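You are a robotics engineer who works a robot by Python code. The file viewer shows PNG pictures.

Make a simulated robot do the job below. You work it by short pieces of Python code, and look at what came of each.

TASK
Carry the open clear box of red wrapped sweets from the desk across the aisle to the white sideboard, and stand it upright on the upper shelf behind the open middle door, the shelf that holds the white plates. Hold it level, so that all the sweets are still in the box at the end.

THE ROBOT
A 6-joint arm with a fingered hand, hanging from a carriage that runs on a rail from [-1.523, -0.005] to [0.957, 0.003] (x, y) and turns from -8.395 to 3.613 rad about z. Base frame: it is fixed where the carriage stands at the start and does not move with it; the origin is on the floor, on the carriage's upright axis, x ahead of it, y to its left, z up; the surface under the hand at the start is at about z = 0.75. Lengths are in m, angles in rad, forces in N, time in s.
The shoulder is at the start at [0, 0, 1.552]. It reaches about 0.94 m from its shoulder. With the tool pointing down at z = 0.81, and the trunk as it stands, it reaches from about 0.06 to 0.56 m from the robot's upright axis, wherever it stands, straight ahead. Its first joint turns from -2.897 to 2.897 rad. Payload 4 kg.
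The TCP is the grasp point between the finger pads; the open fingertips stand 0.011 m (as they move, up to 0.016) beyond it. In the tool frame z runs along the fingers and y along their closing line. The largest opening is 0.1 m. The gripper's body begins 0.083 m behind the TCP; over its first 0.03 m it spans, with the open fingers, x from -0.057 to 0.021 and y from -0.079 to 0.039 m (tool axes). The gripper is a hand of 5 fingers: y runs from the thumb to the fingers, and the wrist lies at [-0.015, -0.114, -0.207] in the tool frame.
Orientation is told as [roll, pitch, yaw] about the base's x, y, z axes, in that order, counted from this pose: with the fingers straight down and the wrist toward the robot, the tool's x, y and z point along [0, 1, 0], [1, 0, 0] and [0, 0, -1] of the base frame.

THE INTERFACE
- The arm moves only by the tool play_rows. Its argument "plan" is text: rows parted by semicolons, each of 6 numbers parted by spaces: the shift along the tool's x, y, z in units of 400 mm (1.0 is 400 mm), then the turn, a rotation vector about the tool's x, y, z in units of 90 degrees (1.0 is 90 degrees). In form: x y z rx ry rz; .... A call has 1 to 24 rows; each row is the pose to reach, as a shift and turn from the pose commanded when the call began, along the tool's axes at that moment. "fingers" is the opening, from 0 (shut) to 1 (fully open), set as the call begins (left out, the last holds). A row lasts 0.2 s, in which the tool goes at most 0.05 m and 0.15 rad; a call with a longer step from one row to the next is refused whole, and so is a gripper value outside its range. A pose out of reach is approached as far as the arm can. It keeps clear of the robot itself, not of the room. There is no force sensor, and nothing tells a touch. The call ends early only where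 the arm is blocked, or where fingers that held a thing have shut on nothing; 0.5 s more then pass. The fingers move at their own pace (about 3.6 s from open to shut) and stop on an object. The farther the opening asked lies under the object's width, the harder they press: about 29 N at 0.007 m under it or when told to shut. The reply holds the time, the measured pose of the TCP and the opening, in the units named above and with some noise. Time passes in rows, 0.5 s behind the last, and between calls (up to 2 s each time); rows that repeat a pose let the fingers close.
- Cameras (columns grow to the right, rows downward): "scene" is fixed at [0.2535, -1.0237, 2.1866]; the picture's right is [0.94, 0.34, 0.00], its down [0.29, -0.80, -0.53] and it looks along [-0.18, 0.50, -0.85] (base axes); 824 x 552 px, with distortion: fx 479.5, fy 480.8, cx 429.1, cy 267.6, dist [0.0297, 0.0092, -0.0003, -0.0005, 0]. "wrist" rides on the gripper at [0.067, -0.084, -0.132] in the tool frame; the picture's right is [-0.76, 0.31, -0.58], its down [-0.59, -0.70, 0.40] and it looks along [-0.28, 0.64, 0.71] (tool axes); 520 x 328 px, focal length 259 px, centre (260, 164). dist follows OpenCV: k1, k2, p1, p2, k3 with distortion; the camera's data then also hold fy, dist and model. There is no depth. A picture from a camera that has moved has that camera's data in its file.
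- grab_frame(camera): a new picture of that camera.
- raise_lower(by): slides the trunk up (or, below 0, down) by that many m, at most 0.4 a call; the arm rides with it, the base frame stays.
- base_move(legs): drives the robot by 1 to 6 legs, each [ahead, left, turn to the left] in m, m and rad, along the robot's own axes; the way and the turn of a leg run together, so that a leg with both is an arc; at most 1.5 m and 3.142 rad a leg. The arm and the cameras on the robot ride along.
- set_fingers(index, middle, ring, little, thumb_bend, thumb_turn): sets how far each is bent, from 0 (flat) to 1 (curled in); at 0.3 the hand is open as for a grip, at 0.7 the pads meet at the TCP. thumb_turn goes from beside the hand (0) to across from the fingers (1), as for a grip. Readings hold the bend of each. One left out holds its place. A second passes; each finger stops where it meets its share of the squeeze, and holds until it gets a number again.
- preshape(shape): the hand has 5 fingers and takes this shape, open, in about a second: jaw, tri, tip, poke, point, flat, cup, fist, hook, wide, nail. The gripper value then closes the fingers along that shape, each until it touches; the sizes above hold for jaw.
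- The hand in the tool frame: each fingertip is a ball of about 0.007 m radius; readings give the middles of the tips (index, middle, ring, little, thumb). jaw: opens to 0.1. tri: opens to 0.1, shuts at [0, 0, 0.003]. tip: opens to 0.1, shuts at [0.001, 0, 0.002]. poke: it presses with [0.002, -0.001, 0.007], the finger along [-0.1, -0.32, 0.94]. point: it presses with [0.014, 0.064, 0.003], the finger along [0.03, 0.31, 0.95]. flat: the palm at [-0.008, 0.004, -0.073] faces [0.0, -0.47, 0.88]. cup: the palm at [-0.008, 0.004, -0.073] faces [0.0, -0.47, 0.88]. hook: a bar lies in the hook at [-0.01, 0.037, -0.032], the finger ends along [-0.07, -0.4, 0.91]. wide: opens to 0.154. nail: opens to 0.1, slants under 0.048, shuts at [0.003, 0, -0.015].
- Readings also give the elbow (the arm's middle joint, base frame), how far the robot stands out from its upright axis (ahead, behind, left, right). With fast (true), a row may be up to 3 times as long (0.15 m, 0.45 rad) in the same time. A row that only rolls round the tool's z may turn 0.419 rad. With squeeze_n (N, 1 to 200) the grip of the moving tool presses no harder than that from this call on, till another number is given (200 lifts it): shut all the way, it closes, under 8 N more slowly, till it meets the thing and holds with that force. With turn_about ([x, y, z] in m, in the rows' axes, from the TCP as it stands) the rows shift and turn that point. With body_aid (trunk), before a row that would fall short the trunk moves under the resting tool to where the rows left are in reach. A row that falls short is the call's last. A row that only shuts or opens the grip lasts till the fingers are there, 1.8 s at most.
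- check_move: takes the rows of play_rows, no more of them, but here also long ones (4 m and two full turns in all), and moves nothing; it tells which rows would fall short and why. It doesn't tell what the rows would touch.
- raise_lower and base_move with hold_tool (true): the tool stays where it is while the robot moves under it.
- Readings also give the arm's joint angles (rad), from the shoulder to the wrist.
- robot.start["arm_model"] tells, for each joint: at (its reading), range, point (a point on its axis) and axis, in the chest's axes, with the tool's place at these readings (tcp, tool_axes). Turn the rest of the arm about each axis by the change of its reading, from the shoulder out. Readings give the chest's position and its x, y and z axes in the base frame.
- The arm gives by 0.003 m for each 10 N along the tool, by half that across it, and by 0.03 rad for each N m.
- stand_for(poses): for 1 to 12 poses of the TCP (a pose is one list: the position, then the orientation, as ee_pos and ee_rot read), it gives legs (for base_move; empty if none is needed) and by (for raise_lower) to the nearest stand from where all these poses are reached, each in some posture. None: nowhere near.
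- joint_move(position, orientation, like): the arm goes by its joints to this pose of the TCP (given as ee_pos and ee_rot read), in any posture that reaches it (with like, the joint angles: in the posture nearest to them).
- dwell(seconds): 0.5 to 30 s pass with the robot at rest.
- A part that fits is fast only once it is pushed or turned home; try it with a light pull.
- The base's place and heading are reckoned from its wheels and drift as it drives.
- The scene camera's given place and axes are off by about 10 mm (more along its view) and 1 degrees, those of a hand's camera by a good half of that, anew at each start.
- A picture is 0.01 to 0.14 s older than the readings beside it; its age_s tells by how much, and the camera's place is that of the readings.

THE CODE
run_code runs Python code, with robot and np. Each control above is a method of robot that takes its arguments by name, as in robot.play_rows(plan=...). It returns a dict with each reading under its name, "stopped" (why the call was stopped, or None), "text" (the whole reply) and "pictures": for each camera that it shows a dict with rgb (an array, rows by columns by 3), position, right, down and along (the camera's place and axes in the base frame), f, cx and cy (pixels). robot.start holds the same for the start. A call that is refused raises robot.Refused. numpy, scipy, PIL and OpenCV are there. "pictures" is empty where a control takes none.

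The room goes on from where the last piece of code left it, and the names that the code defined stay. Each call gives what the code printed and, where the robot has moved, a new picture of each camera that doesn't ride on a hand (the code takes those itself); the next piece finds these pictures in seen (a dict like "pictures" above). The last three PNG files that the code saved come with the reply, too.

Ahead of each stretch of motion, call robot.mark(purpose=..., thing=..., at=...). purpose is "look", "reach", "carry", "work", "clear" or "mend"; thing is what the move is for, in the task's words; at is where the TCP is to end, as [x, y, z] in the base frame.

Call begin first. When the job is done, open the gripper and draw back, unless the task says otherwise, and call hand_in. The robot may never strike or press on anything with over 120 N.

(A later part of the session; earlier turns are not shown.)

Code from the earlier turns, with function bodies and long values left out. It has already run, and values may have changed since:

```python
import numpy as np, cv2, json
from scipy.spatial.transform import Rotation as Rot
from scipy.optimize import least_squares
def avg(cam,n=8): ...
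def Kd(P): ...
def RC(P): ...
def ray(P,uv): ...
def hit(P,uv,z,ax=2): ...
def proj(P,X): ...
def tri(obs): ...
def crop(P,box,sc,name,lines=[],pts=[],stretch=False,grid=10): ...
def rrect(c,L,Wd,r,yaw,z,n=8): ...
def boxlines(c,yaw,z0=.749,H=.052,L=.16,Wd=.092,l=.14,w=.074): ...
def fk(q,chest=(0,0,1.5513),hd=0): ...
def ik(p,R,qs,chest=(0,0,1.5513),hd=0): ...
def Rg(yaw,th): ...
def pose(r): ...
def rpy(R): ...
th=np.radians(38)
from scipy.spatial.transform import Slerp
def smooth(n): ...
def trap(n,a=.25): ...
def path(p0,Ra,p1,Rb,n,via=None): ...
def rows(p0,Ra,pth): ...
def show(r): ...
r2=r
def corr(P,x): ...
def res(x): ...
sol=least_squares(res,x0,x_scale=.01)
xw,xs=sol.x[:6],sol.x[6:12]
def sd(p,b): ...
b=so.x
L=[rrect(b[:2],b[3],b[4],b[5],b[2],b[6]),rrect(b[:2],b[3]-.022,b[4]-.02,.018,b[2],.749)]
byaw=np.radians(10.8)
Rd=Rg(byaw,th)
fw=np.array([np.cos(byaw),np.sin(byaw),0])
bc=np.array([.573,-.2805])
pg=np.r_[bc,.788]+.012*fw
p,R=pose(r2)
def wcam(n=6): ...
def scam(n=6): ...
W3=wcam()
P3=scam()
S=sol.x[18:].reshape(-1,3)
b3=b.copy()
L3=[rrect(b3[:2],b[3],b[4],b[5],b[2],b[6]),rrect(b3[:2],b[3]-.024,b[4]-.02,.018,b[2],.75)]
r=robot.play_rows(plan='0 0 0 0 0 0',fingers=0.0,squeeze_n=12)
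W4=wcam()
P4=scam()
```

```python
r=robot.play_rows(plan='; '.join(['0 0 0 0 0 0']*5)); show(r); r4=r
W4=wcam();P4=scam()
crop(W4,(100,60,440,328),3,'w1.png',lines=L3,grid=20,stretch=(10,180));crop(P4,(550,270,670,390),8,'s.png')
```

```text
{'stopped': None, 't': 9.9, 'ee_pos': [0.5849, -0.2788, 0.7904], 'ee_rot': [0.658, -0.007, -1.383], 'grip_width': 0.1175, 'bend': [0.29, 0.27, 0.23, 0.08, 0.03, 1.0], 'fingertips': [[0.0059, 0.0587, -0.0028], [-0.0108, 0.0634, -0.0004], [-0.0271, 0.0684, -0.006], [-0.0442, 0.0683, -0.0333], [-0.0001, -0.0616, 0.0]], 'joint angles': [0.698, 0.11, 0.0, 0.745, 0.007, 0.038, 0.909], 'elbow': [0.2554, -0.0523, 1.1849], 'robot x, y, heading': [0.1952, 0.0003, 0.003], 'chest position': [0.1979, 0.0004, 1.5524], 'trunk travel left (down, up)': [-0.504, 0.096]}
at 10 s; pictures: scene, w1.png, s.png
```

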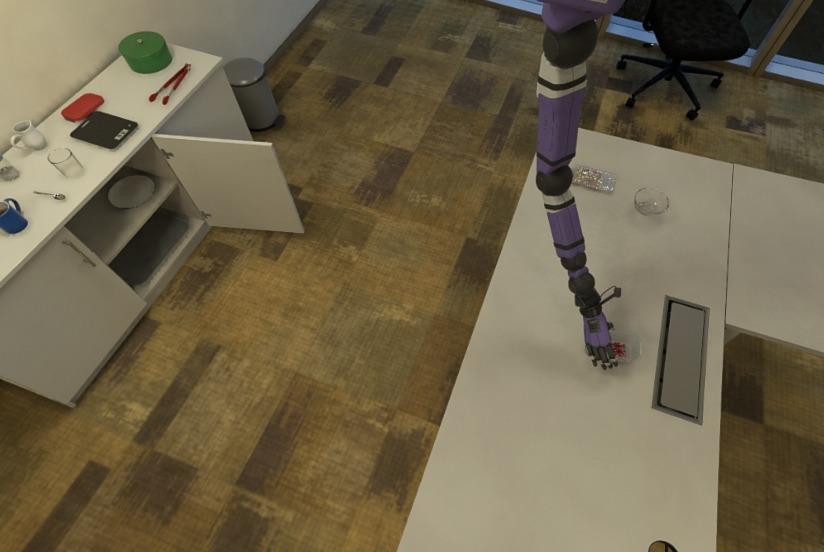

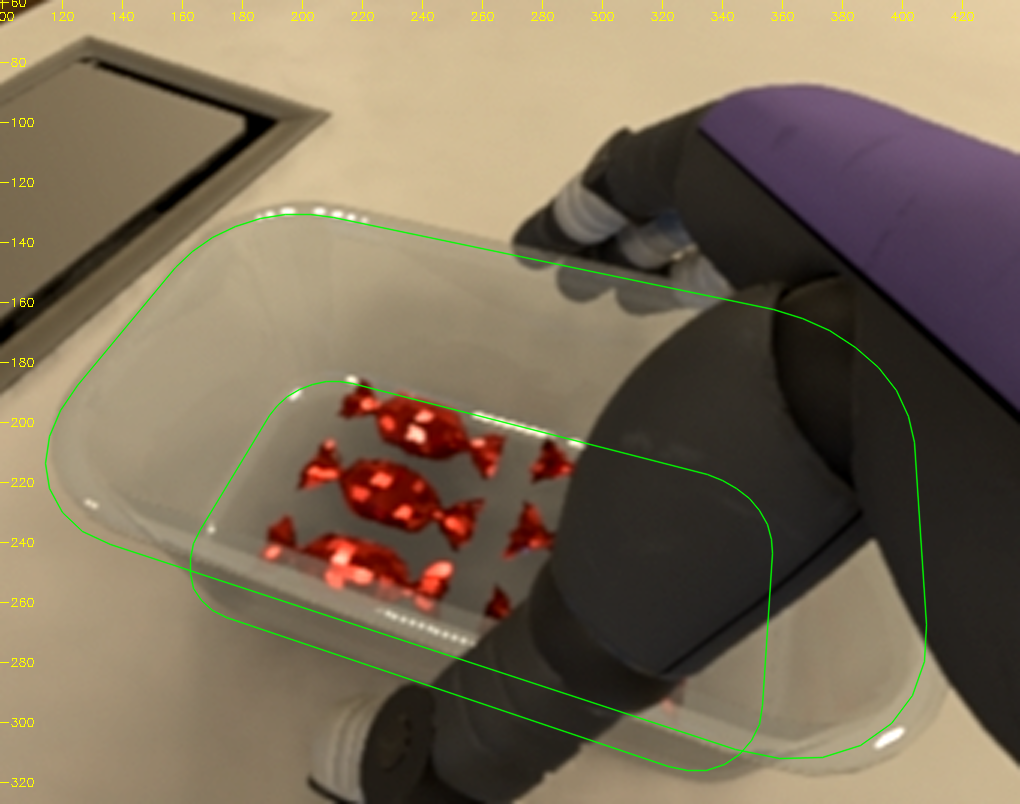

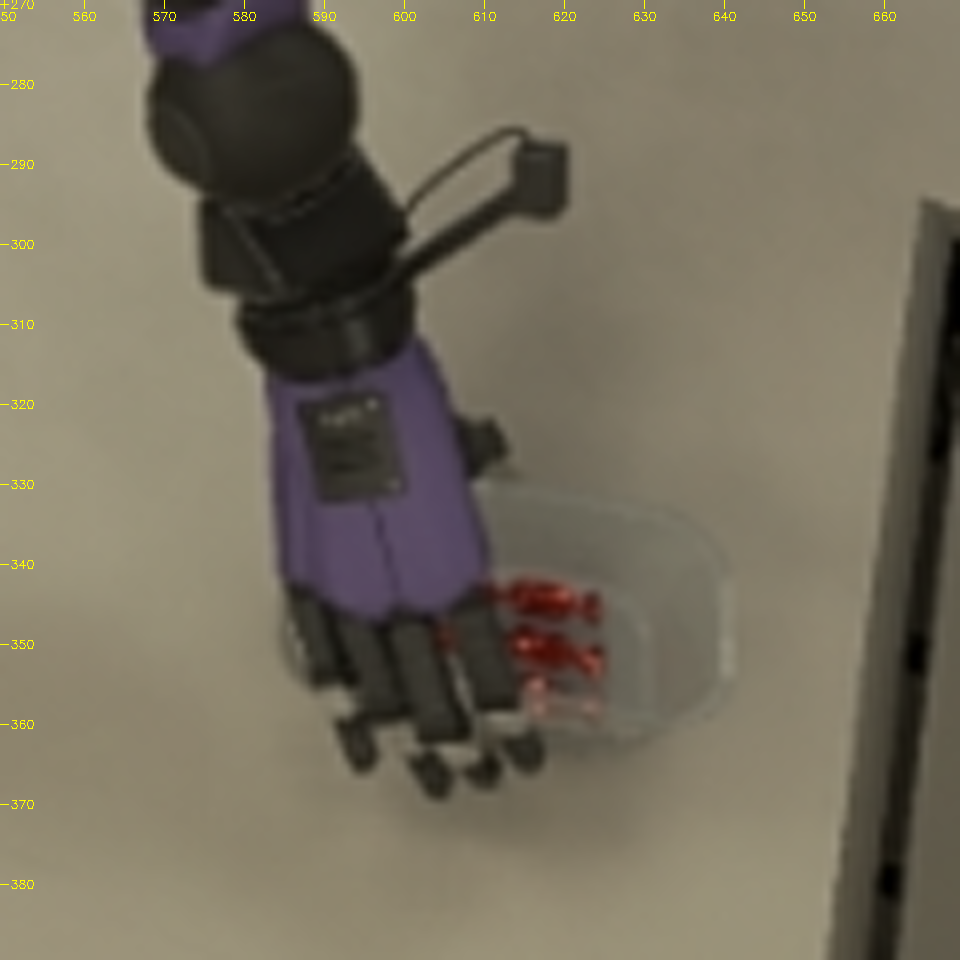

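```python
g=robot.grab_frame(camera='wrist'); print(g['text'])
robot.mark(purpose='carry',thing='open clear box of red wrapped sweets',at=[-1.565,-.335,.447])
p,R=pose(r4)
r=robot.play_rows(plan=rows(p,R,path(p,R,p+[0,0,.025],R,4))); show(r); r5=r
W5=wcam();P5=scam()
p4,R4=pose(r4)
b3[:2]=[.5825,-.2805];b3[2]=np.radians(9)
L3=[rrect(b3[:2],b[3]+.002,b[4],b[5],b3[2],b[6]),rrect(b3[:2],b[3]-.024,b[4]-.02,.018,b3[2],.75)]
Lt=[(l-p4)@R4 for l in L3]
def held(r):
    p,R=pose(r); return [l@R.T+p for l in Lt]
crop(W4,(100,60,440,328),3,'w0.png',lines=held(r4),grid=20,stretch=(10,180))
crop(W5,(100,60,440,328),3,'w1.png',lines=held(r5),grid=20,stretch=(10,180));crop(P5,(550,270,670,390),8,'s.png')
```

```text
taken
{'stopped': 'stopped in row 4: the held thing left the tool; the commanded pose is now the measured one', 't': 11.2, 'ee_pos': [0.5848, -0.2777, 0.8117], 'ee_rot': [0.664, -0.002, -1.384], 'grip_width': 0.1096, 'bend': [0.3, 0.29, 0.3, 0.18, 0.05, 1.0], 'fingertips': [[0.0054, 0.057, -0.0011], [-0.0113, 0.0579, 0.0031], [-0.0267, 0.0599, -0.0001], [-0.0442, 0.0629, -0.0272], [-0.0005, -0.0612, 0.0008]], 'joint angles': [0.696, 0.031, 0.0, 0.942, 0.003, -0.084, 0.916], 'elbow': [0.2359, -0.0314, 1.1841], 'robot x, y, heading': [0.1952, 0.0003, 0.003], 'chest position': [0.1979, 0.0006, 1.5524], 'trunk travel left (down, up)': [-0.504, 0.096]}
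at 13 s; pictures: scene, w0.png, w1.png, s.png
```

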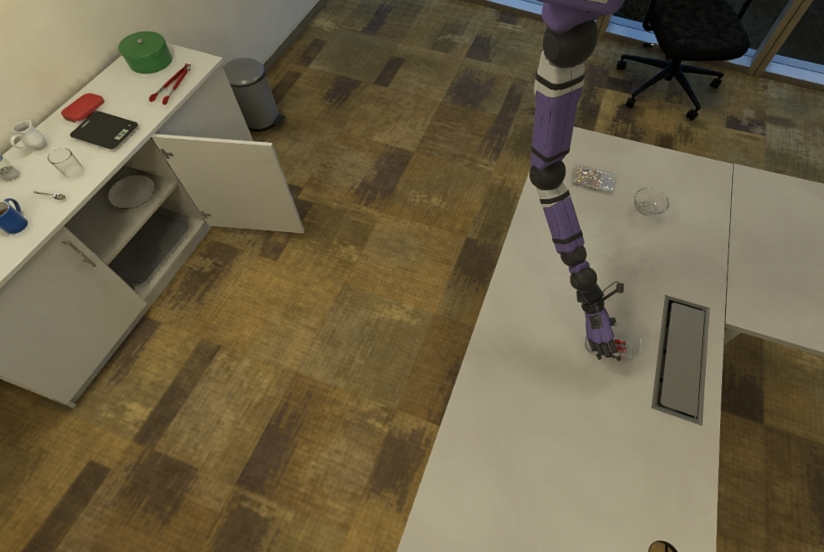

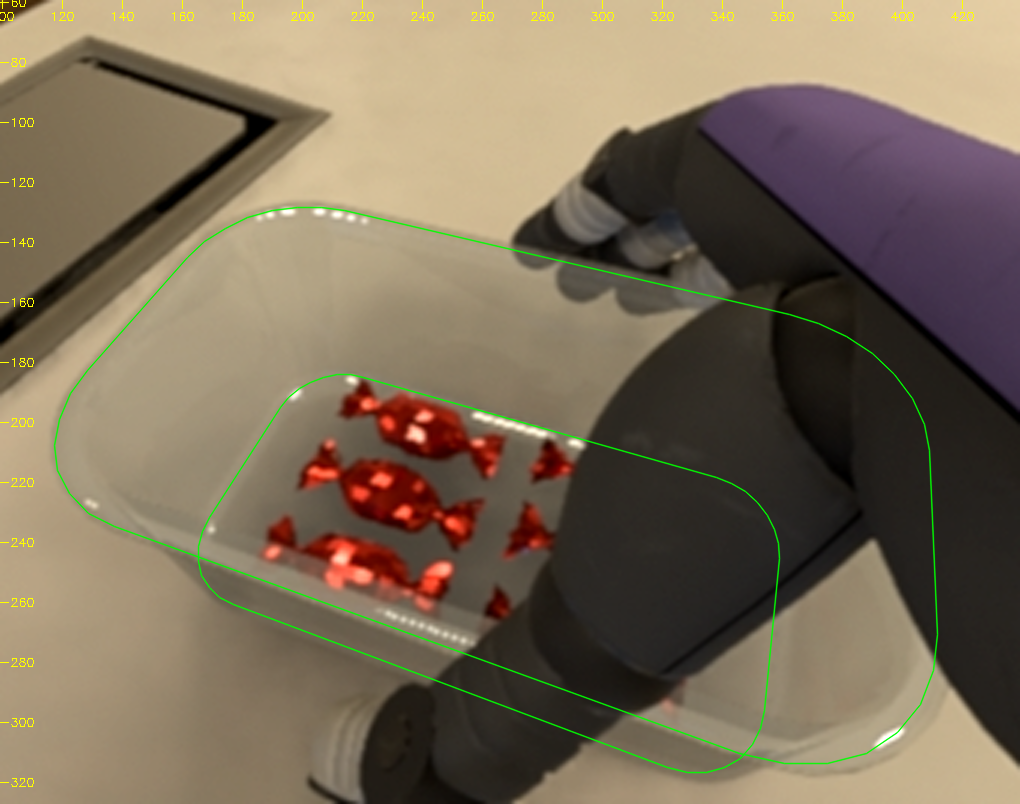

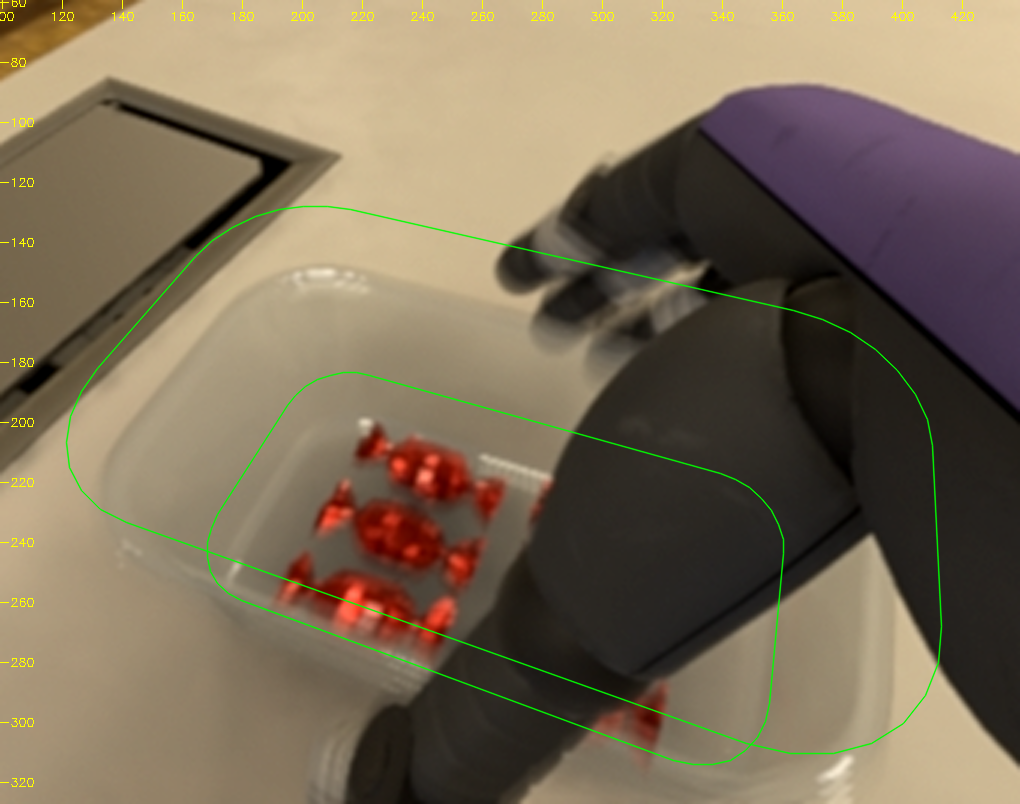

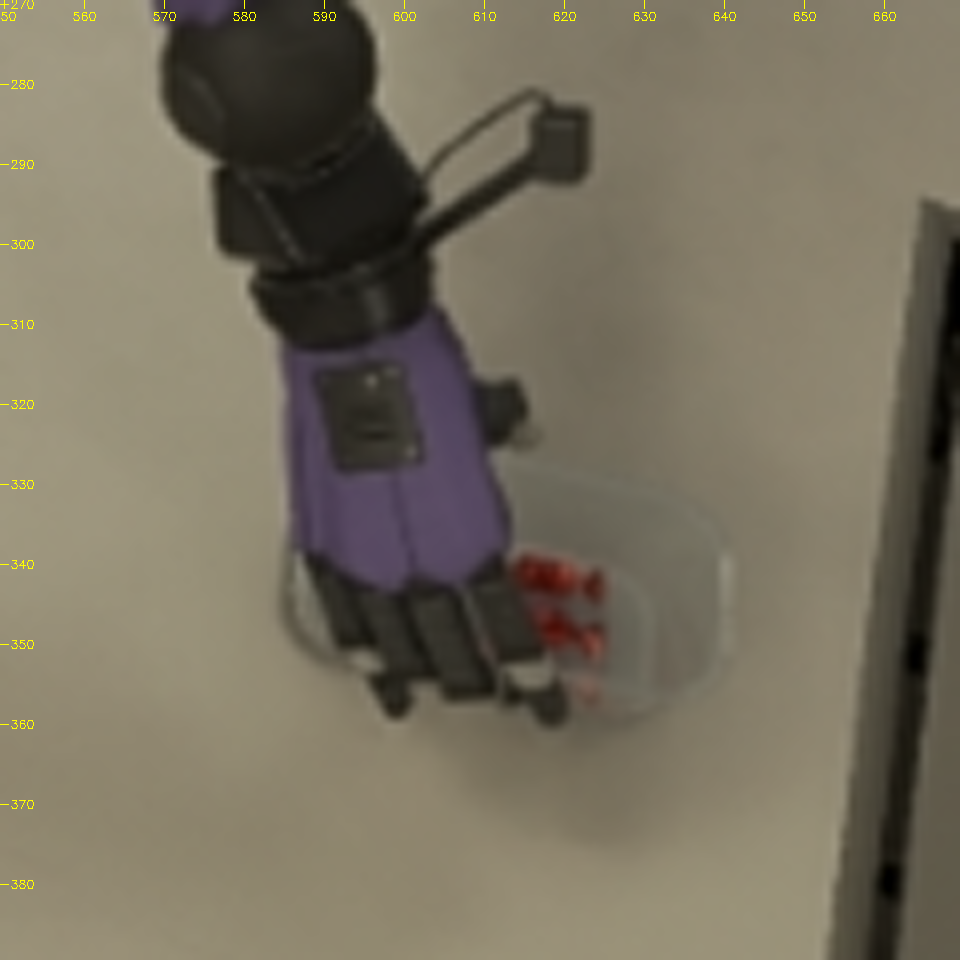

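```python
W6=wcam();P6=scam()
print(robot.check_move(plan='0 0 0 0 0 0')['text'])
crop(W6,(100,60,440,328),3,'w1.png',grid=20,stretch=(0,170));crop(P6,(550,270,670,390),8,'s.png',stretch=(0,170))
```

```text
every row is in reach
fingertips at the last pose, as now bent (base frame): [[0.599, -0.327, 0.816], [0.586, -0.317, 0.803], [0.57, -0.315, 0.796], [0.549, -0.337, 0.802], [0.572, -0.214, 0.813]]
at 13 s; pictures: scene, w1.png, s.png
```

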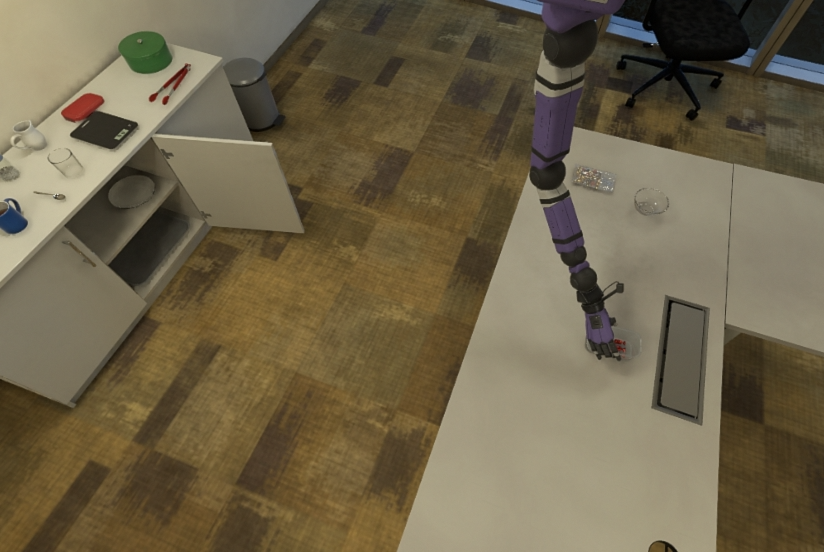

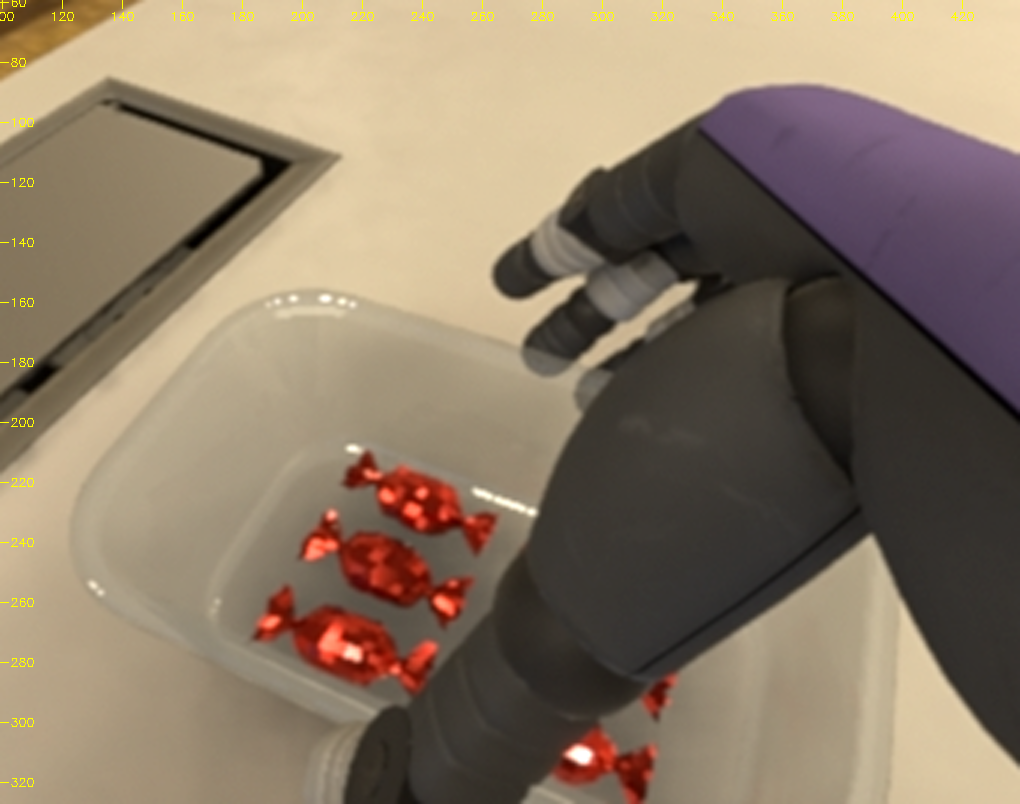

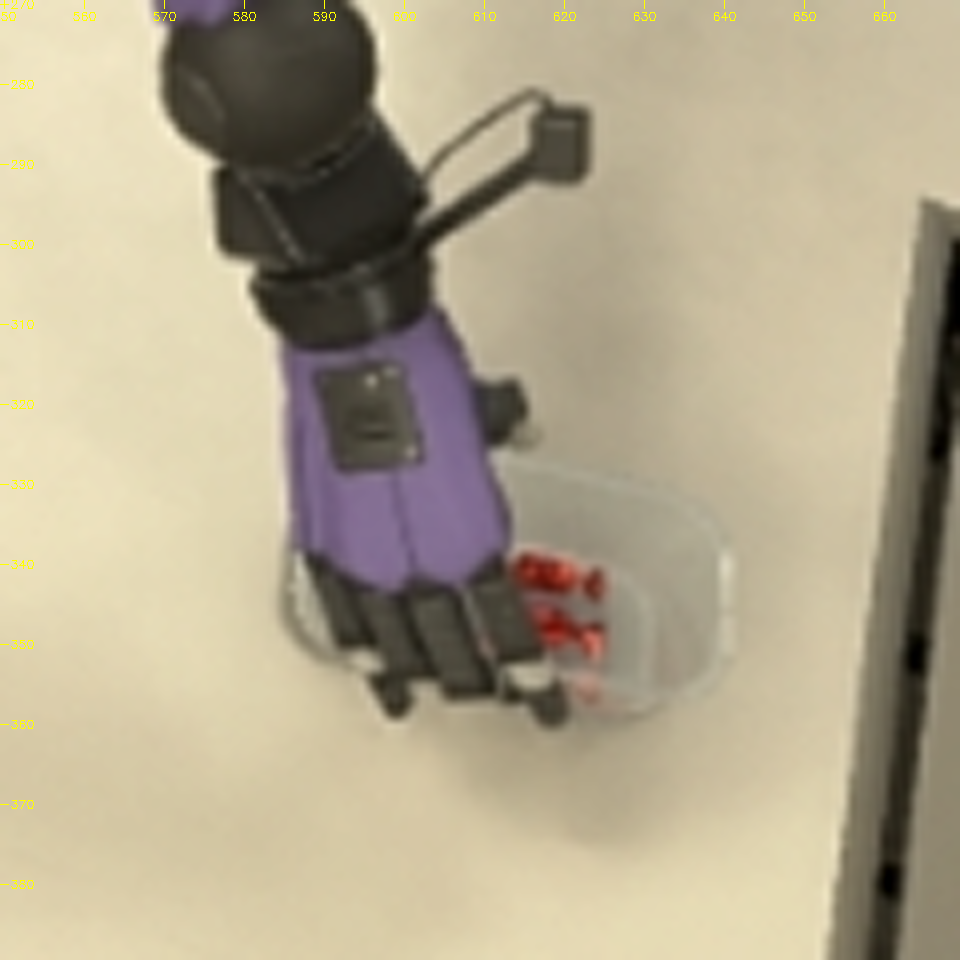

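```python
rim6={'W':[(200,155.5),(180,163),(160,182),(140,206),(122.5,238),(130,258),(150,271),(180,287),(230,160),(260,169),(396,250),(397,280),(394,310)],'P':[(620,328),(633,331),(641.3,345),(635,357)]}
CC={'W':W6,'P':P6}
so=least_squares(lambda v:np.array([sd(hit(CC[k],uv,b[6]),np.r_[v[:3],v[3:5],b[5:]]) for k in rim6 for uv in rim6[k]]),[.58,-.27,.18,.164,.093],x_scale=.01)
print(so.x,np.degrees(so.x[2]),so.fun); b6=so.x
def Rp(yaw,th=np.radians(20),roll=np.radians(12)):
    return Rot.from_euler('z',yaw).as_matrix()@Rot.from_euler('x',-roll).as_matrix()@Rg(0,th)
print('wrist',Rp(0)@[-.015,-.114,-.207],'cam',Rp(0)@[.067,-.084,-.132],Rp(0)@[-.28,.64,.71])
shut=np.array([[0.006, 0.007, 0.002], [-0.011, 0.007, 0.004], [-0.027, 0.008, 0], [-0.043, 0.009, -0.012], [0, -0.008, 0.003]])
print(shut@Rp(0).T)
yw=b6[2]; pp=np.r_[b6[:2],.789]+Rot.from_euler('z',yw).apply([.003,.041,0]); print(pp)
print(ik(pp,Rp(yw),r5['joint angles'],r5['chest position'],.003))
for ywd in(250,270):
  for cx in(-.9,-1.0,-1.1):
   for cz in(1.06,1.15):
    for X in ([-1.52,-.33,.445],[-1.28,-.33,.48]):
      q,e=ik(np.array(X),Rp(np.radians(ywd)),[0,.3,0,1,0,0,0],(cx,0,cz),np.radians(-100))
      print('cab',ywd,cx,cz,X[0],q,round(e,4),fk(q,(cx,0,cz),np.radians(-100))[2][3:6].round(3).tolist())
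```

```text
[ 0.5806 -0.2679  0.1282  0.1651  0.0934] 7.347660839051578 [ 0.0011 -0.0003  0.      0.0004  0.0013  0.0003  0.0006  0.0019  0.0014  0.0007 -0.0003  0.0007 -0.0004 -0.0013 -0.0022 -0.0003 -0.0032]
wrist [-0.0849  0.1509  0.1615] cam [0.0178 0.1127 0.1263] [-0.0203 -0.7846 -0.6132]
[[ 0.0063 -0.0068  0.0016]
 [-0.009  -0.0084 -0.0059]
 [-0.0254 -0.0097 -0.0074]
 [-0.0445 -0.0095 -0.0015]
 [ 0.001   0.0072 -0.0044]]
[ 0.5783 -0.2269  0.789 ]
(array([ 0.1351,  0.1364,  0.    ,  0.6769,  0.714 , -0.1297,  1.0385]), np.float64(1.3776104695897984e-12))
cab 250 -0.9 1.06 -1.52 [ 0.7409  0.7742  0.      0.2094  0.4961 -0.1564  0.7861] 0.0112 [[-1.127, -0.175, 0.821], [-1.275, -0.289, 0.651], [-1.343, -0.294, 0.613]]
cab 250 -0.9 1.06 -1.28 [ 0.2386  0.1128  0.      1.3996  1.1157 -0.63    0.5015] 0.0 [[-0.932, -0.072, 0.695], [-1.031, -0.299, 0.643], [-1.109, -0.302, 0.641]]
cab 250 -0.9 1.15 -1.52 [ 0.7751  0.6823  0.      0.2142  0.4114 -0.0725  0.8141] 0.0687 [[-1.114, -0.153, 0.886], [-1.254, -0.253, 0.7], [-1.317, -0.26, 0.656]]
cab 250 -0.9 1.15 -1.28 [ 0.2607  0.1785  0.      0.993   0.9206 -0.4448  0.836 ] 0.0 [[-0.943, -0.093, 0.791], [-1.034, -0.289, 0.66], [-1.109, -0.302, 0.641]]
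cab 250 -1.0 1.06 -1.52 [ 0.5738  0.3786  0.      0.9086  0.6991 -0.448   0.6643] 0.0 [[-1.117, -0.126, 0.729], [-1.273, -0.294, 0.623], [-1.349, -0.302, 0.606]]
cab 250 -1.0 1.06 -1.28 [-0.0716  0.0416  0.      1.4837  1.431  -0.6491  0.4922] 0.0 [[-1.005, -0.053, 0.691], [-1.031, -0.299, 0.642], [-1.109, -0.302, 0.641]]
cab 250 -1.0 1.15 -1.52 [ 0.605   0.6036  0.      0.2145  0.5704 -0.064   0.945 ] 0.0205 [[-1.17, -0.172, 0.866], [-1.28, -0.283, 0.668], [-1.344, -0.288, 0.623]]
cab 250 -1.0 1.15 -1.28 [-0.0553  0.0861  0.      1.0899  1.1815 -0.5528  0.9004] 0.0 [[-1.008, -0.069, 0.783], [-1.034, -0.283, 0.653], [-1.109, -0.302, 0.641]]
cab 250 -1.1 1.06 -1.52 [ 0.3547  0.1785  0.      1.1947  0.9264 -0.5446  0.6345] 0.0 [[-1.152, -0.089, 0.701], [-1.272, -0.294, 0.616], [-1.349, -0.302, 0.606]]
cab 250 -1.1 1.06 -1.28 [-0.3008 -0.0406  0.      1.4968  1.4661 -0.6718  0.6669] 0.0477 [[-1.097, -0.022, 0.688], [-1.066, -0.264, 0.622], [-1.143, -0.282, 0.621]]
cab 250 -1.1 1.15 -1.52 [ 0.3749  0.3391  0.      0.6205  0.7748 -0.263   0.966 ] 0.0 [[-1.183, -0.135, 0.812], [-1.278, -0.292, 0.638], [-1.349, -0.302, 0.606]]
cab 250 -1.1 1.15 -1.28 [-0.4046  0.0949  0.      1.0431  1.4512 -0.6788  0.9879] 0.0 [[-1.083, -0.071, 0.784], [-1.035, -0.276, 0.645], [-1.109, -0.302, 0.641]]
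cab 270 -0.9 1.06 -1.52 [ 0.8969  0.6424  0.      0.4683  0.1195 -0.1985  0.5021] 0.0 [[-1.122, -0.121, 0.785], [-1.303, -0.22, 0.641], [-1.369, -0.245, 0.606]]
cab 270 -0.9 1.06 -1.28 [ 0.4473 -0.05    0.      1.5937  0.5862 -0.6321  0.4542] 0.0 [[-0.911, -0.015, 0.687], [-1.056, -0.217, 0.643], [-1.129, -0.245, 0.641]]
cab 270 -0.9 1.15 -1.52 [0.8999 0.6729 0.     0.2149 0.1113 0.0171 0.5256] 0.056 [[-1.129, -0.124, 0.883], [-1.279, -0.205, 0.696], [-1.336, -0.226, 0.647]]
cab 270 -0.9 1.15 -1.28 [ 0.4682  0.0162  0.      1.2271  0.4825 -0.371   0.6246] 0.0 [[-0.926, -0.035, 0.779], [-1.061, -0.214, 0.664], [-1.129, -0.245, 0.641]]
cab 270 -1.0 1.06 -1.52 [ 0.7671  0.2609  0.      1.0994  0.2441 -0.4512  0.499 ] 0.0 [[-1.107, -0.078, 0.711], [-1.298, -0.217, 0.622], [-1.369, -0.245, 0.606]]
cab 270 -1.0 1.06 -1.28 [ 0.0783 -0.1663  0.      1.7071  0.9481 -0.6374  0.466 ] 0.0 [[-0.994, 0.024, 0.688], [-1.056, -0.217, 0.643], [-1.129, -0.245, 0.641]]
cab 270 -1.0 1.15 -1.52 [0.7719 0.5589 0.     0.2659 0.216  0.0714 0.6198] 0.0 [[-1.185, -0.134, 0.855], [-1.314, -0.226, 0.658], [-1.369, -0.245, 0.606]]
cab 270 -1.0 1.15 -1.28 [ 0.1096 -0.113   0.      1.3495  0.7805 -0.4341  0.7306] 0.0 [[-0.999, 0.004, 0.777], [-1.061, -0.21, 0.66], [-1.129, -0.245, 0.641]]
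cab 270 -1.1 1.06 -1.52 [ 0.5663  0.0357  0.      1.3882  0.4351 -0.5227  0.5132] 0.0 [[-1.134, -0.037, 0.69], [-1.297, -0.216, 0.617], [-1.369, -0.245, 0.606]]
cab 270 -1.1 1.06 -1.28 [-0.3741 -0.1746  0.      1.7109  1.393  -0.649   0.4781] 0.0 [[-1.105, 0.027, 0.688], [-1.056, -0.216, 0.642], [-1.129, -0.245, 0.641]]
cab 270 -1.1 1.15 -1.52 [ 0.5786  0.1551  0.      0.9337  0.3734 -0.2127  0.6501] 0.0 [[-1.165, -0.069, 0.789], [-1.304, -0.218, 0.64], [-1.369, -0.245, 0.606]]
cab 270 -1.1 1.15 -1.28 [-0.3507 -0.1358  0.      1.3404  1.1526 -0.5457  0.8605] 0.0 [[-1.102, 0.013, 0.777], [-1.064, -0.203, 0.653], [-1.129, -0.245, 0.641]]
at 13 s; pictures: none, as the robot has not moved
```

```python
robot.mark(purpose='mend',thing='open clear box of red wrapped sweets',at=pp.tolist())
p,R=pose(r5); Sl=Slerp([0,1],Rot.from_matrix([R,Rp(yw)]))
pth=[(p+np.array(d),Sl(s).as_matrix()) for d,s in[((0,-.001,0),0),((0,-.002,.001),0),((0,-.002,.005),.05),((0,-.002,.012),.15),((0,0,.020),.28),((0,.004,.025),.38)]]
r=robot.play_rows(plan=rows(p,R,pth),fingers=0.72); show(r); r7=r; cmd=pth[-1]
W7=wcam();W7=wcam();P7=scam()
def BL(v,z0=.75): return [rrect(v[:2],.165,.0933,.028,v[2],z0+.0556),rrect(v[:2],.14,.073,.018,v[2],z0)]
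crop(W7,(100,60,440,328),3,'w1.png',grid=20,stretch=(0,170),lines=BL(b6));crop(P7,(550,270,670,390),8,'s.png',stretch=(0,170),lines=BL(b6))
```

```text
{'stopped': None, 't': 14.3, 'ee_pos': [0.5852, -0.2743, 0.8368], 'ee_rot': [0.54, -0.076, -1.414], 'grip_width': 0.1109, 'bend': [0.28, 0.27, 0.27, 0.23, 0.07, 0.99], 'fingertips': [[0.0062, 0.0602, -0.0024], [-0.0108, 0.0622, 0.0016], [-0.0278, 0.0636, -0.0033], [-0.0437, 0.0587, -0.0239], [0.0001, -0.0639, 0.0005]], 'joint angles': [0.529, -0.024, 0.0, 1.122, 0.258, -0.236, 0.878], 'elbow': [0.2232, -0.0134, 1.1828], 'robot x, y, heading': [0.1952, 0.0003, 0.003], 'chest position': [0.1979, 0.0006, 1.5524], 'trunk travel left (down, up)': [-0.504, 0.096]}
at 14 s; pictures: scene, w1.png, s.png
```

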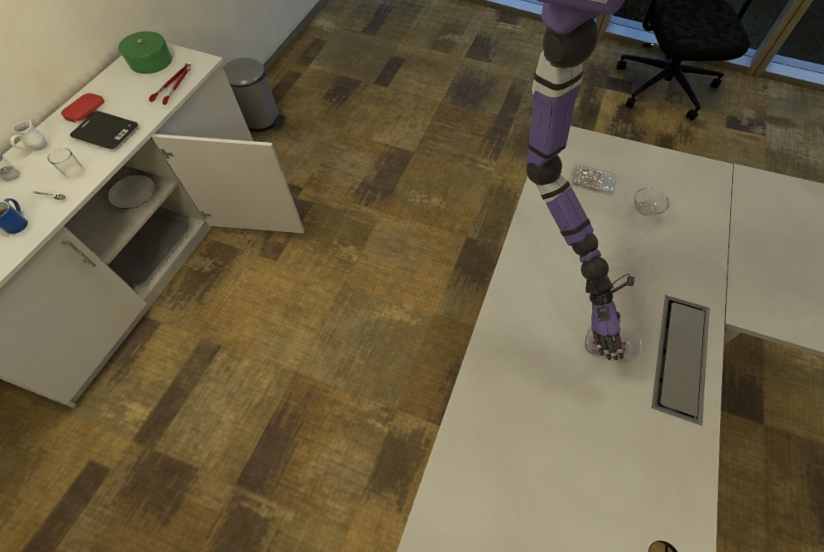

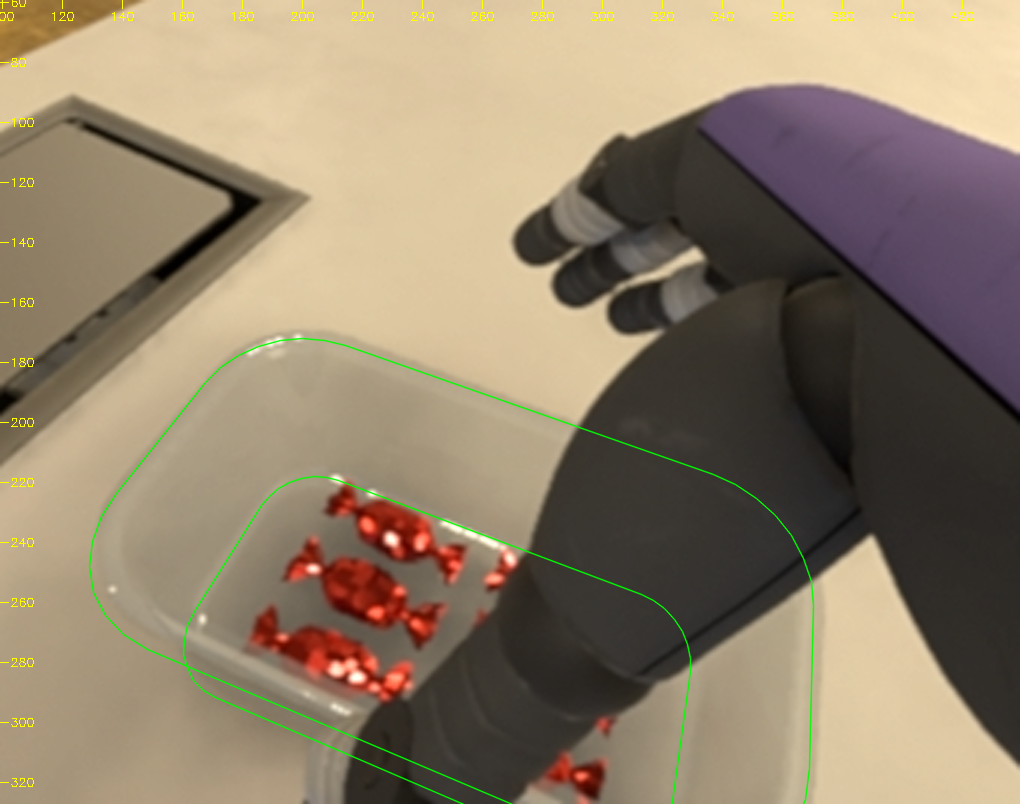

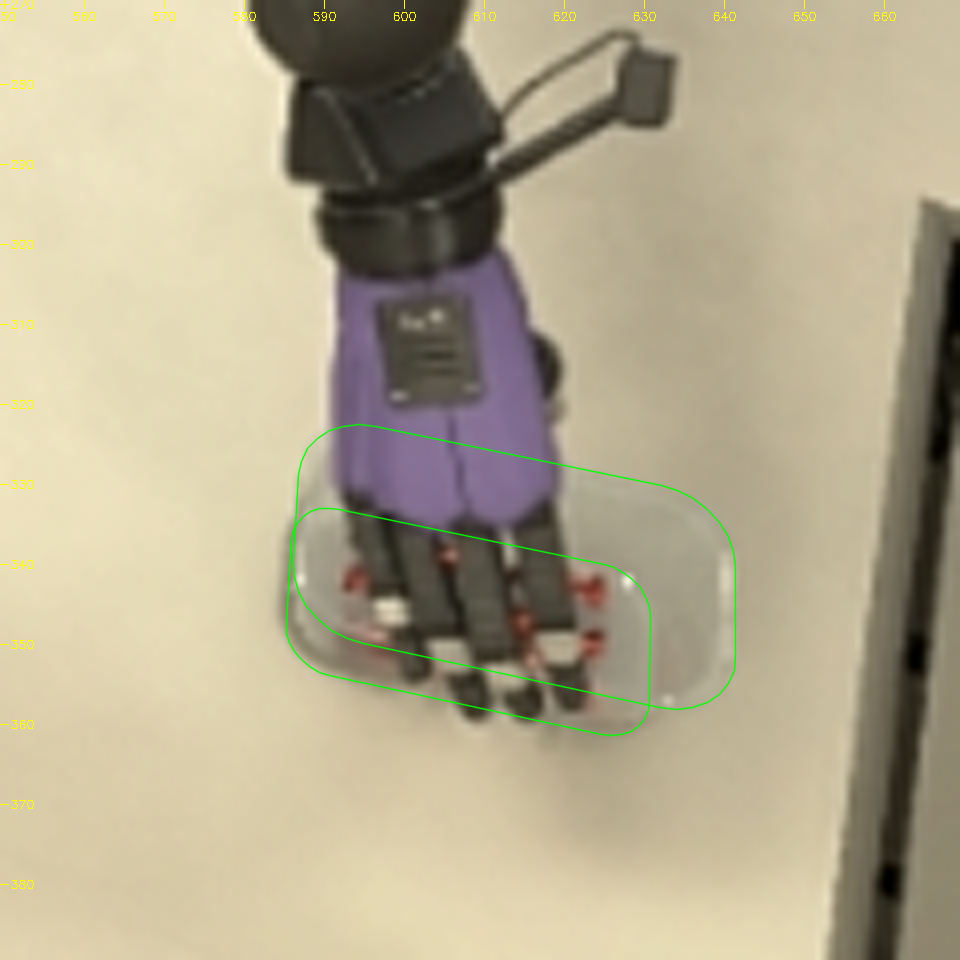

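```python
b7=b6.copy(); b7[:2]+=[-.0005,-.001]
pp=np.r_[b7[:2],.789]+Rot.from_euler('z',yw).apply([.003,.041,0])
robot.mark(purpose='reach',thing='open clear box of red wrapped sweets',at=pp.tolist())
pth=path(*cmd,pp,Rp(yw),12,via=pp+[0,.004,.055])
r=robot.play_rows(plan=rows(*cmd,pth),fingers=0.2); show(r); r8=r; cmd=pth[-1]
W8=wcam();W8=wcam();P8=scam()
crop(W8,(60,40,400,328),3,'w1.png',grid=20,stretch=(0,170),lines=BL(b7));crop(P8,(550,270,670,390),8,'s.png',stretch=(0,170))
```

```text
{'stopped': None, 't': 17.1, 'ee_pos': [0.5773, -0.2278, 0.7898], 'ee_rot': [0.347, -0.211, -1.438], 'grip_width': 0.0316, 'bend': [0.58, 0.57, 0.57, 0.58, 0.57, 1.0], 'fingertips': [[0.0053, 0.0227, 0.0038], [-0.0114, 0.0229, 0.0047], [-0.028, 0.023, 0.0015], [-0.0437, 0.0237, -0.0111], [0.0005, -0.024, 0.0029]], 'joint angles': [0.143, 0.126, 0.0, 0.703, 0.709, -0.134, 1.021], 'elbow': [0.2766, -0.0132, 1.1874], 'robot x, y, heading': [0.1952, 0.0003, 0.003], 'chest position': [0.1979, 0.0005, 1.5524], 'trunk travel left (down, up)': [-0.504, 0.096]}
at 17 s; pictures: scene, w1.png, s.png
```

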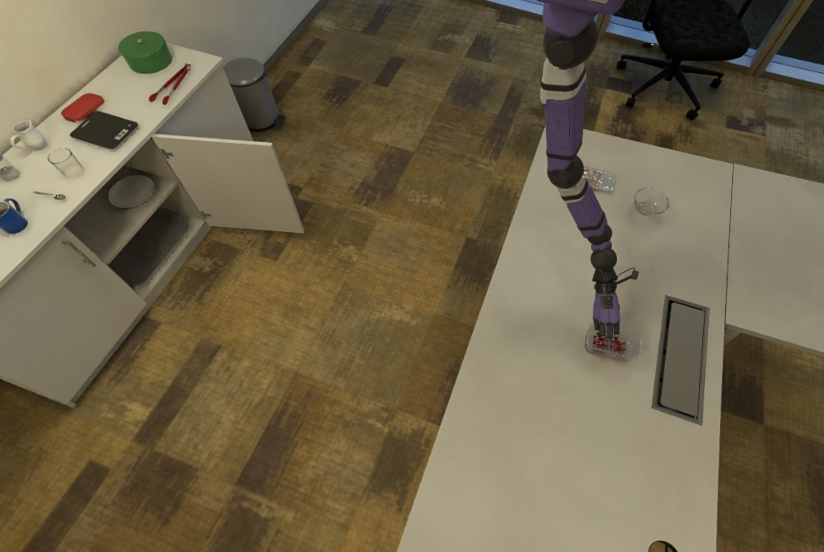

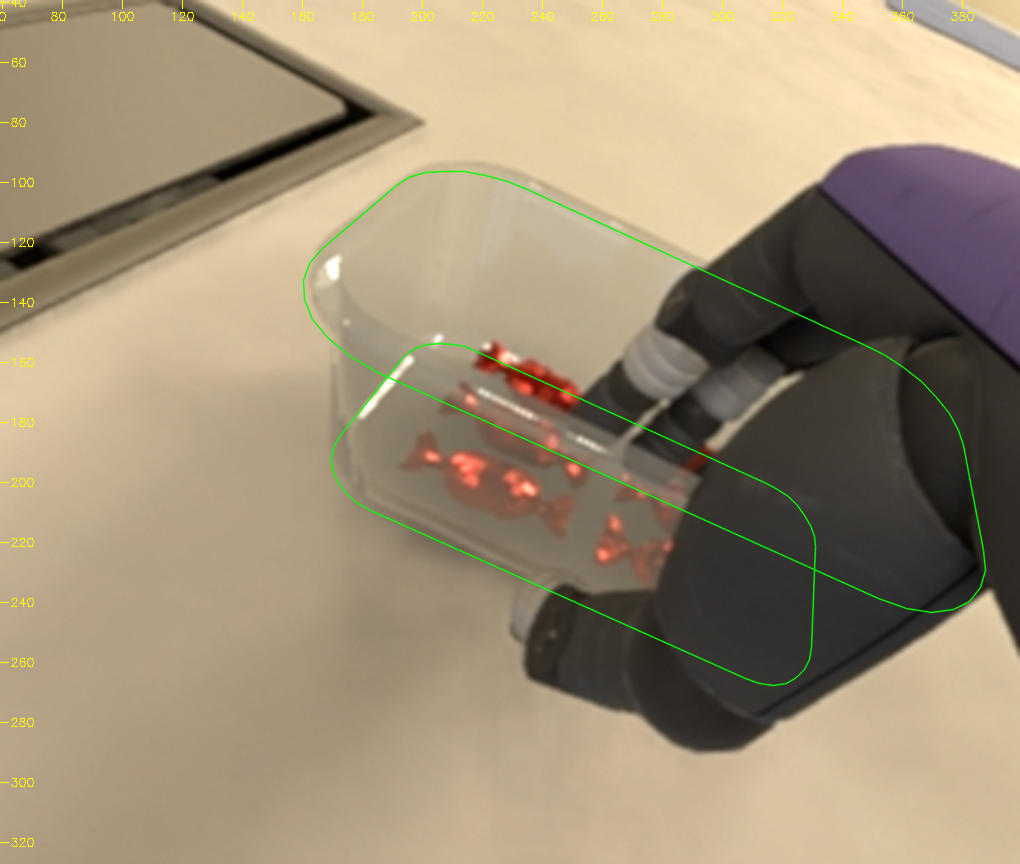

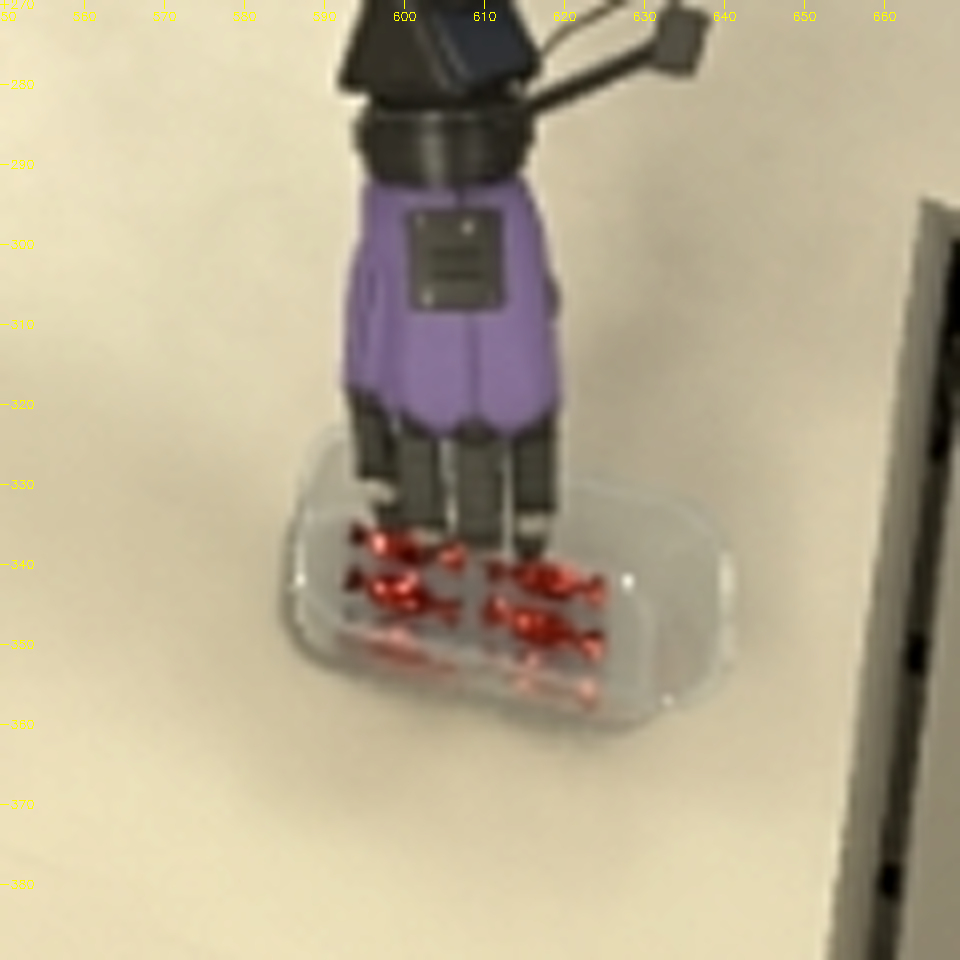

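```python
r=robot.play_rows(plan='; '.join(['0 0 0 0 0 0']*7),fingers=0.0,squeeze_n=25); show(r); r9=r
wcam();W9=wcam();P9=scam()
print(robot.check_move(plan='0 0 0 0 0 0')['text'])
crop(W9,(60,40,400,328),3,'w1.png',grid=20,stretch=(0,170),lines=BL(b7));crop(P9,(550,270,670,390),8,'s.png',stretch=(0,170))
```

```text
{'stopped': None, 't': 20.9, 'ee_pos': [0.5773, -0.2277, 0.7897], 'ee_rot': [0.348, -0.211, -1.439], 'grip_width': 0.0028, 'bend': [0.71, 0.72, 0.72, 0.72, 0.69, 1.0], 'fingertips': [[0.0051, 0.0055, 0.0027], [-0.0116, 0.0035, 0.0031], [-0.0272, 0.0003, 0.0], [-0.0433, 0.0029, -0.0129], [0.0022, -0.0057, 0.0009]], 'joint angles': [0.143, 0.126, 0.0, 0.705, 0.707, -0.136, 1.019], 'elbow': [0.2766, -0.0132, 1.1874], 'robot x, y, heading': [0.1952, 0.0003, 0.003], 'chest position': [0.1979, 0.0006, 1.5524], 'trunk travel left (down, up)': [-0.504, 0.096]}
every row is in reach
fingertips at the last pose, as now bent (base frame): [[0.584, -0.233, 0.791], [0.569, -0.233, 0.784], [0.552, -0.233, 0.781], [0.534, -0.237, 0.788], [0.579, -0.222, 0.789]]
at 21 s; pictures: scene, w1.png, s.png
```

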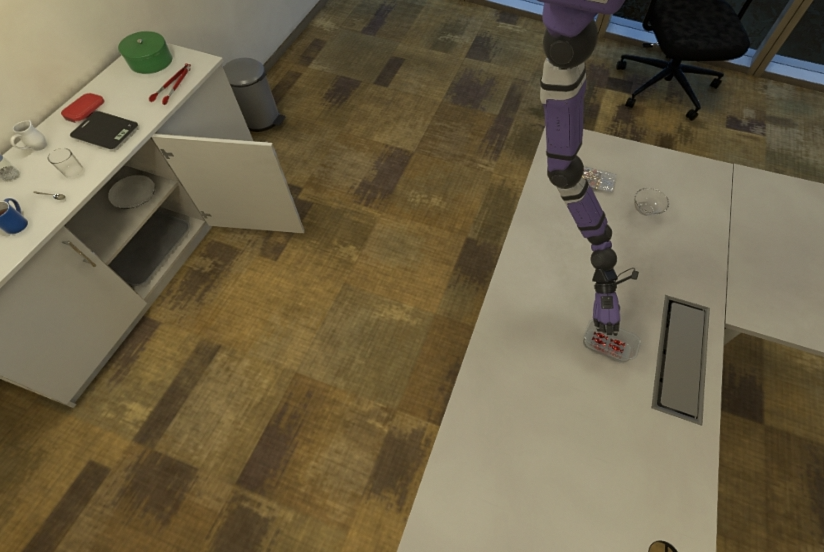

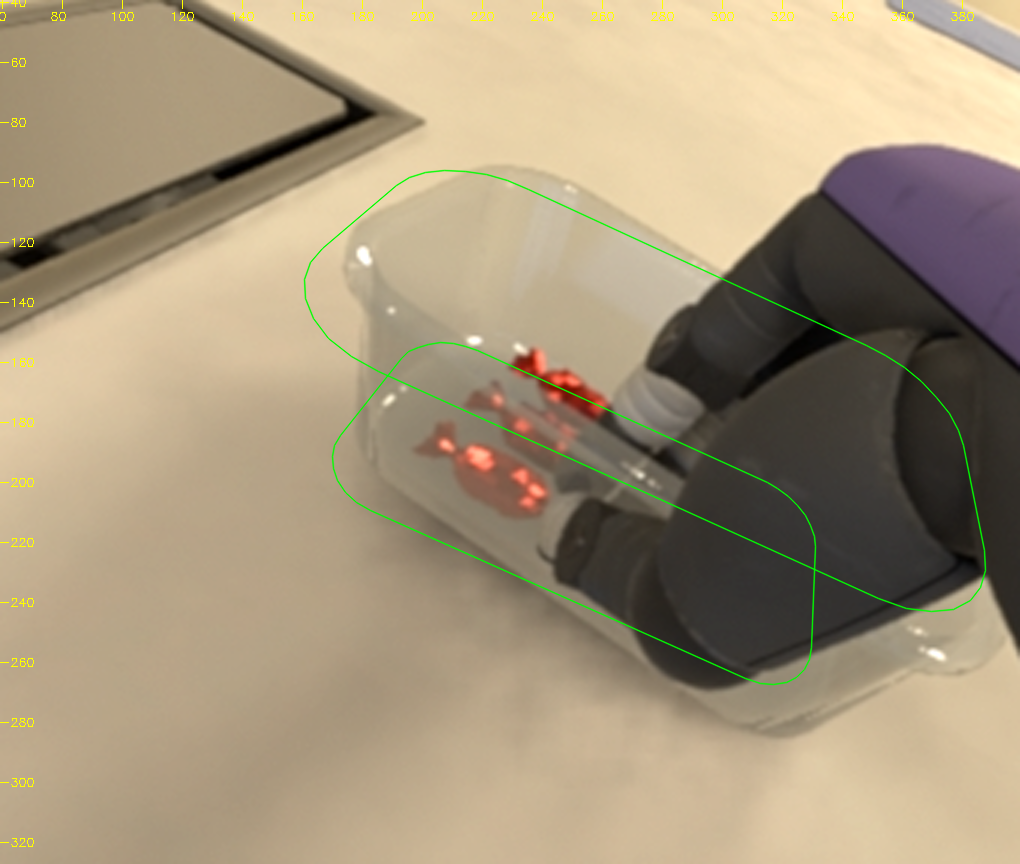

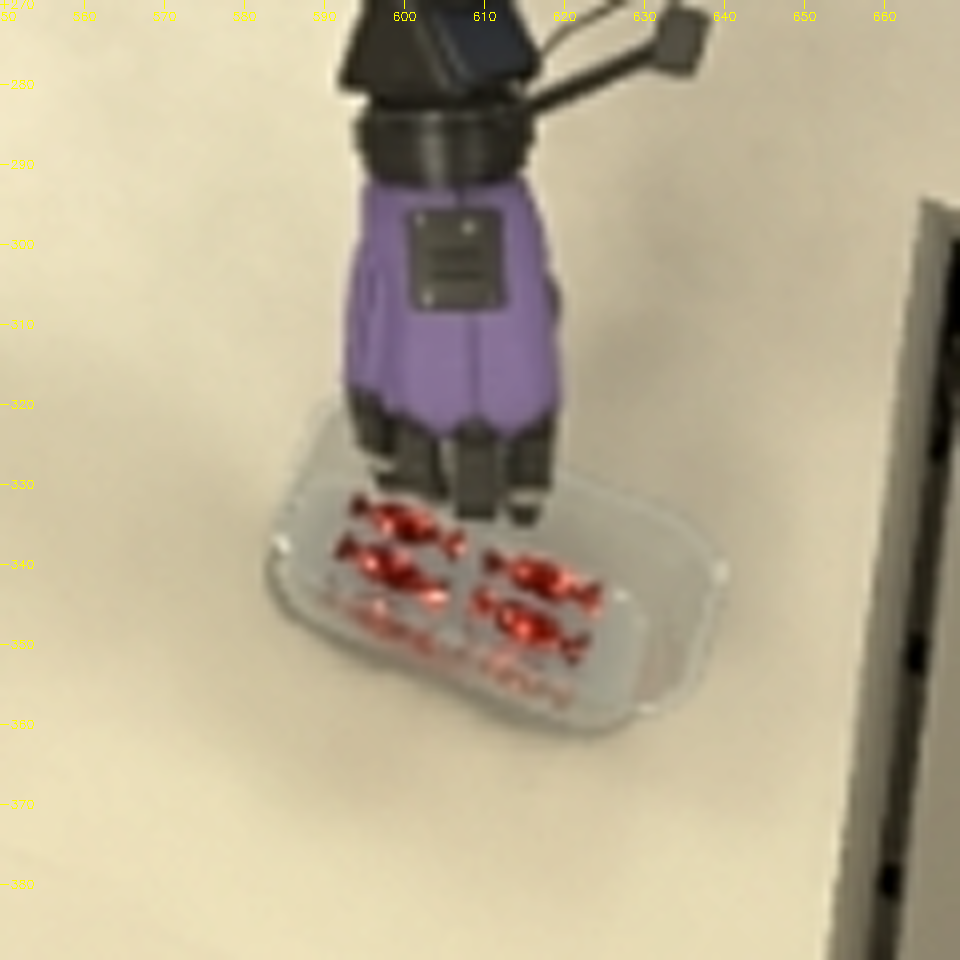

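```python
robot.mark(purpose='carry',thing='open clear box of red wrapped sweets',at=[-1.52,-.335,.445])
pth=path(*cmd,cmd[0]+[0,0,.03],cmd[1],5)
r=robot.play_rows(plan=rows(*cmd,pth)); show(r); r10=r; cmd=pth[-1]
wcam();W10=wcam();P10=scam()
print(robot.check_move(plan='0 0 0 0 0 0')['text'])
crop(W10,(120,60,440,328),3,'w1.png',grid=20,stretch=(0,170));crop(P10,(550,270,670,390),8,'s.png',stretch=(0,170))
crop(W9,(120,60,440,328),3,'w0.png',grid=20,stretch=(0,170))
```

```text
{'stopped': None, 't': 22.4, 'ee_pos': [0.5772, -0.2272, 0.8208], 'ee_rot': [0.35, -0.21, -1.44], 'grip_width': 0.003, 'bend': [0.71, 0.72, 0.73, 0.72, 0.69, 1.0], 'fingertips': [[0.0043, 0.0071, 0.0014], [-0.0103, 0.0028, 0.003], [-0.028, -0.0004, 0.0006], [-0.0433, 0.0029, -0.0129], [0.0022, -0.0057, 0.0009]], 'joint angles': [0.136, 0.028, 0.0, 0.967, 0.735, -0.265, 0.913], 'elbow': [0.2441, -0.0047, 1.1798], 'robot x, y, heading': [0.1952, 0.0003, 0.003], 'chest position': [0.1978, 0.0006, 1.5524], 'trunk travel left (down, up)': [-0.504, 0.096]}
every row is in reach
fingertips at the last pose, as now bent (base frame): [[0.584, -0.234, 0.821], [0.57, -0.233, 0.815], [0.552, -0.232, 0.811], [0.534, -0.237, 0.818], [0.579, -0.222, 0.819]]
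at 22 s; pictures: scene, w1.png, s.png, w0.png
```

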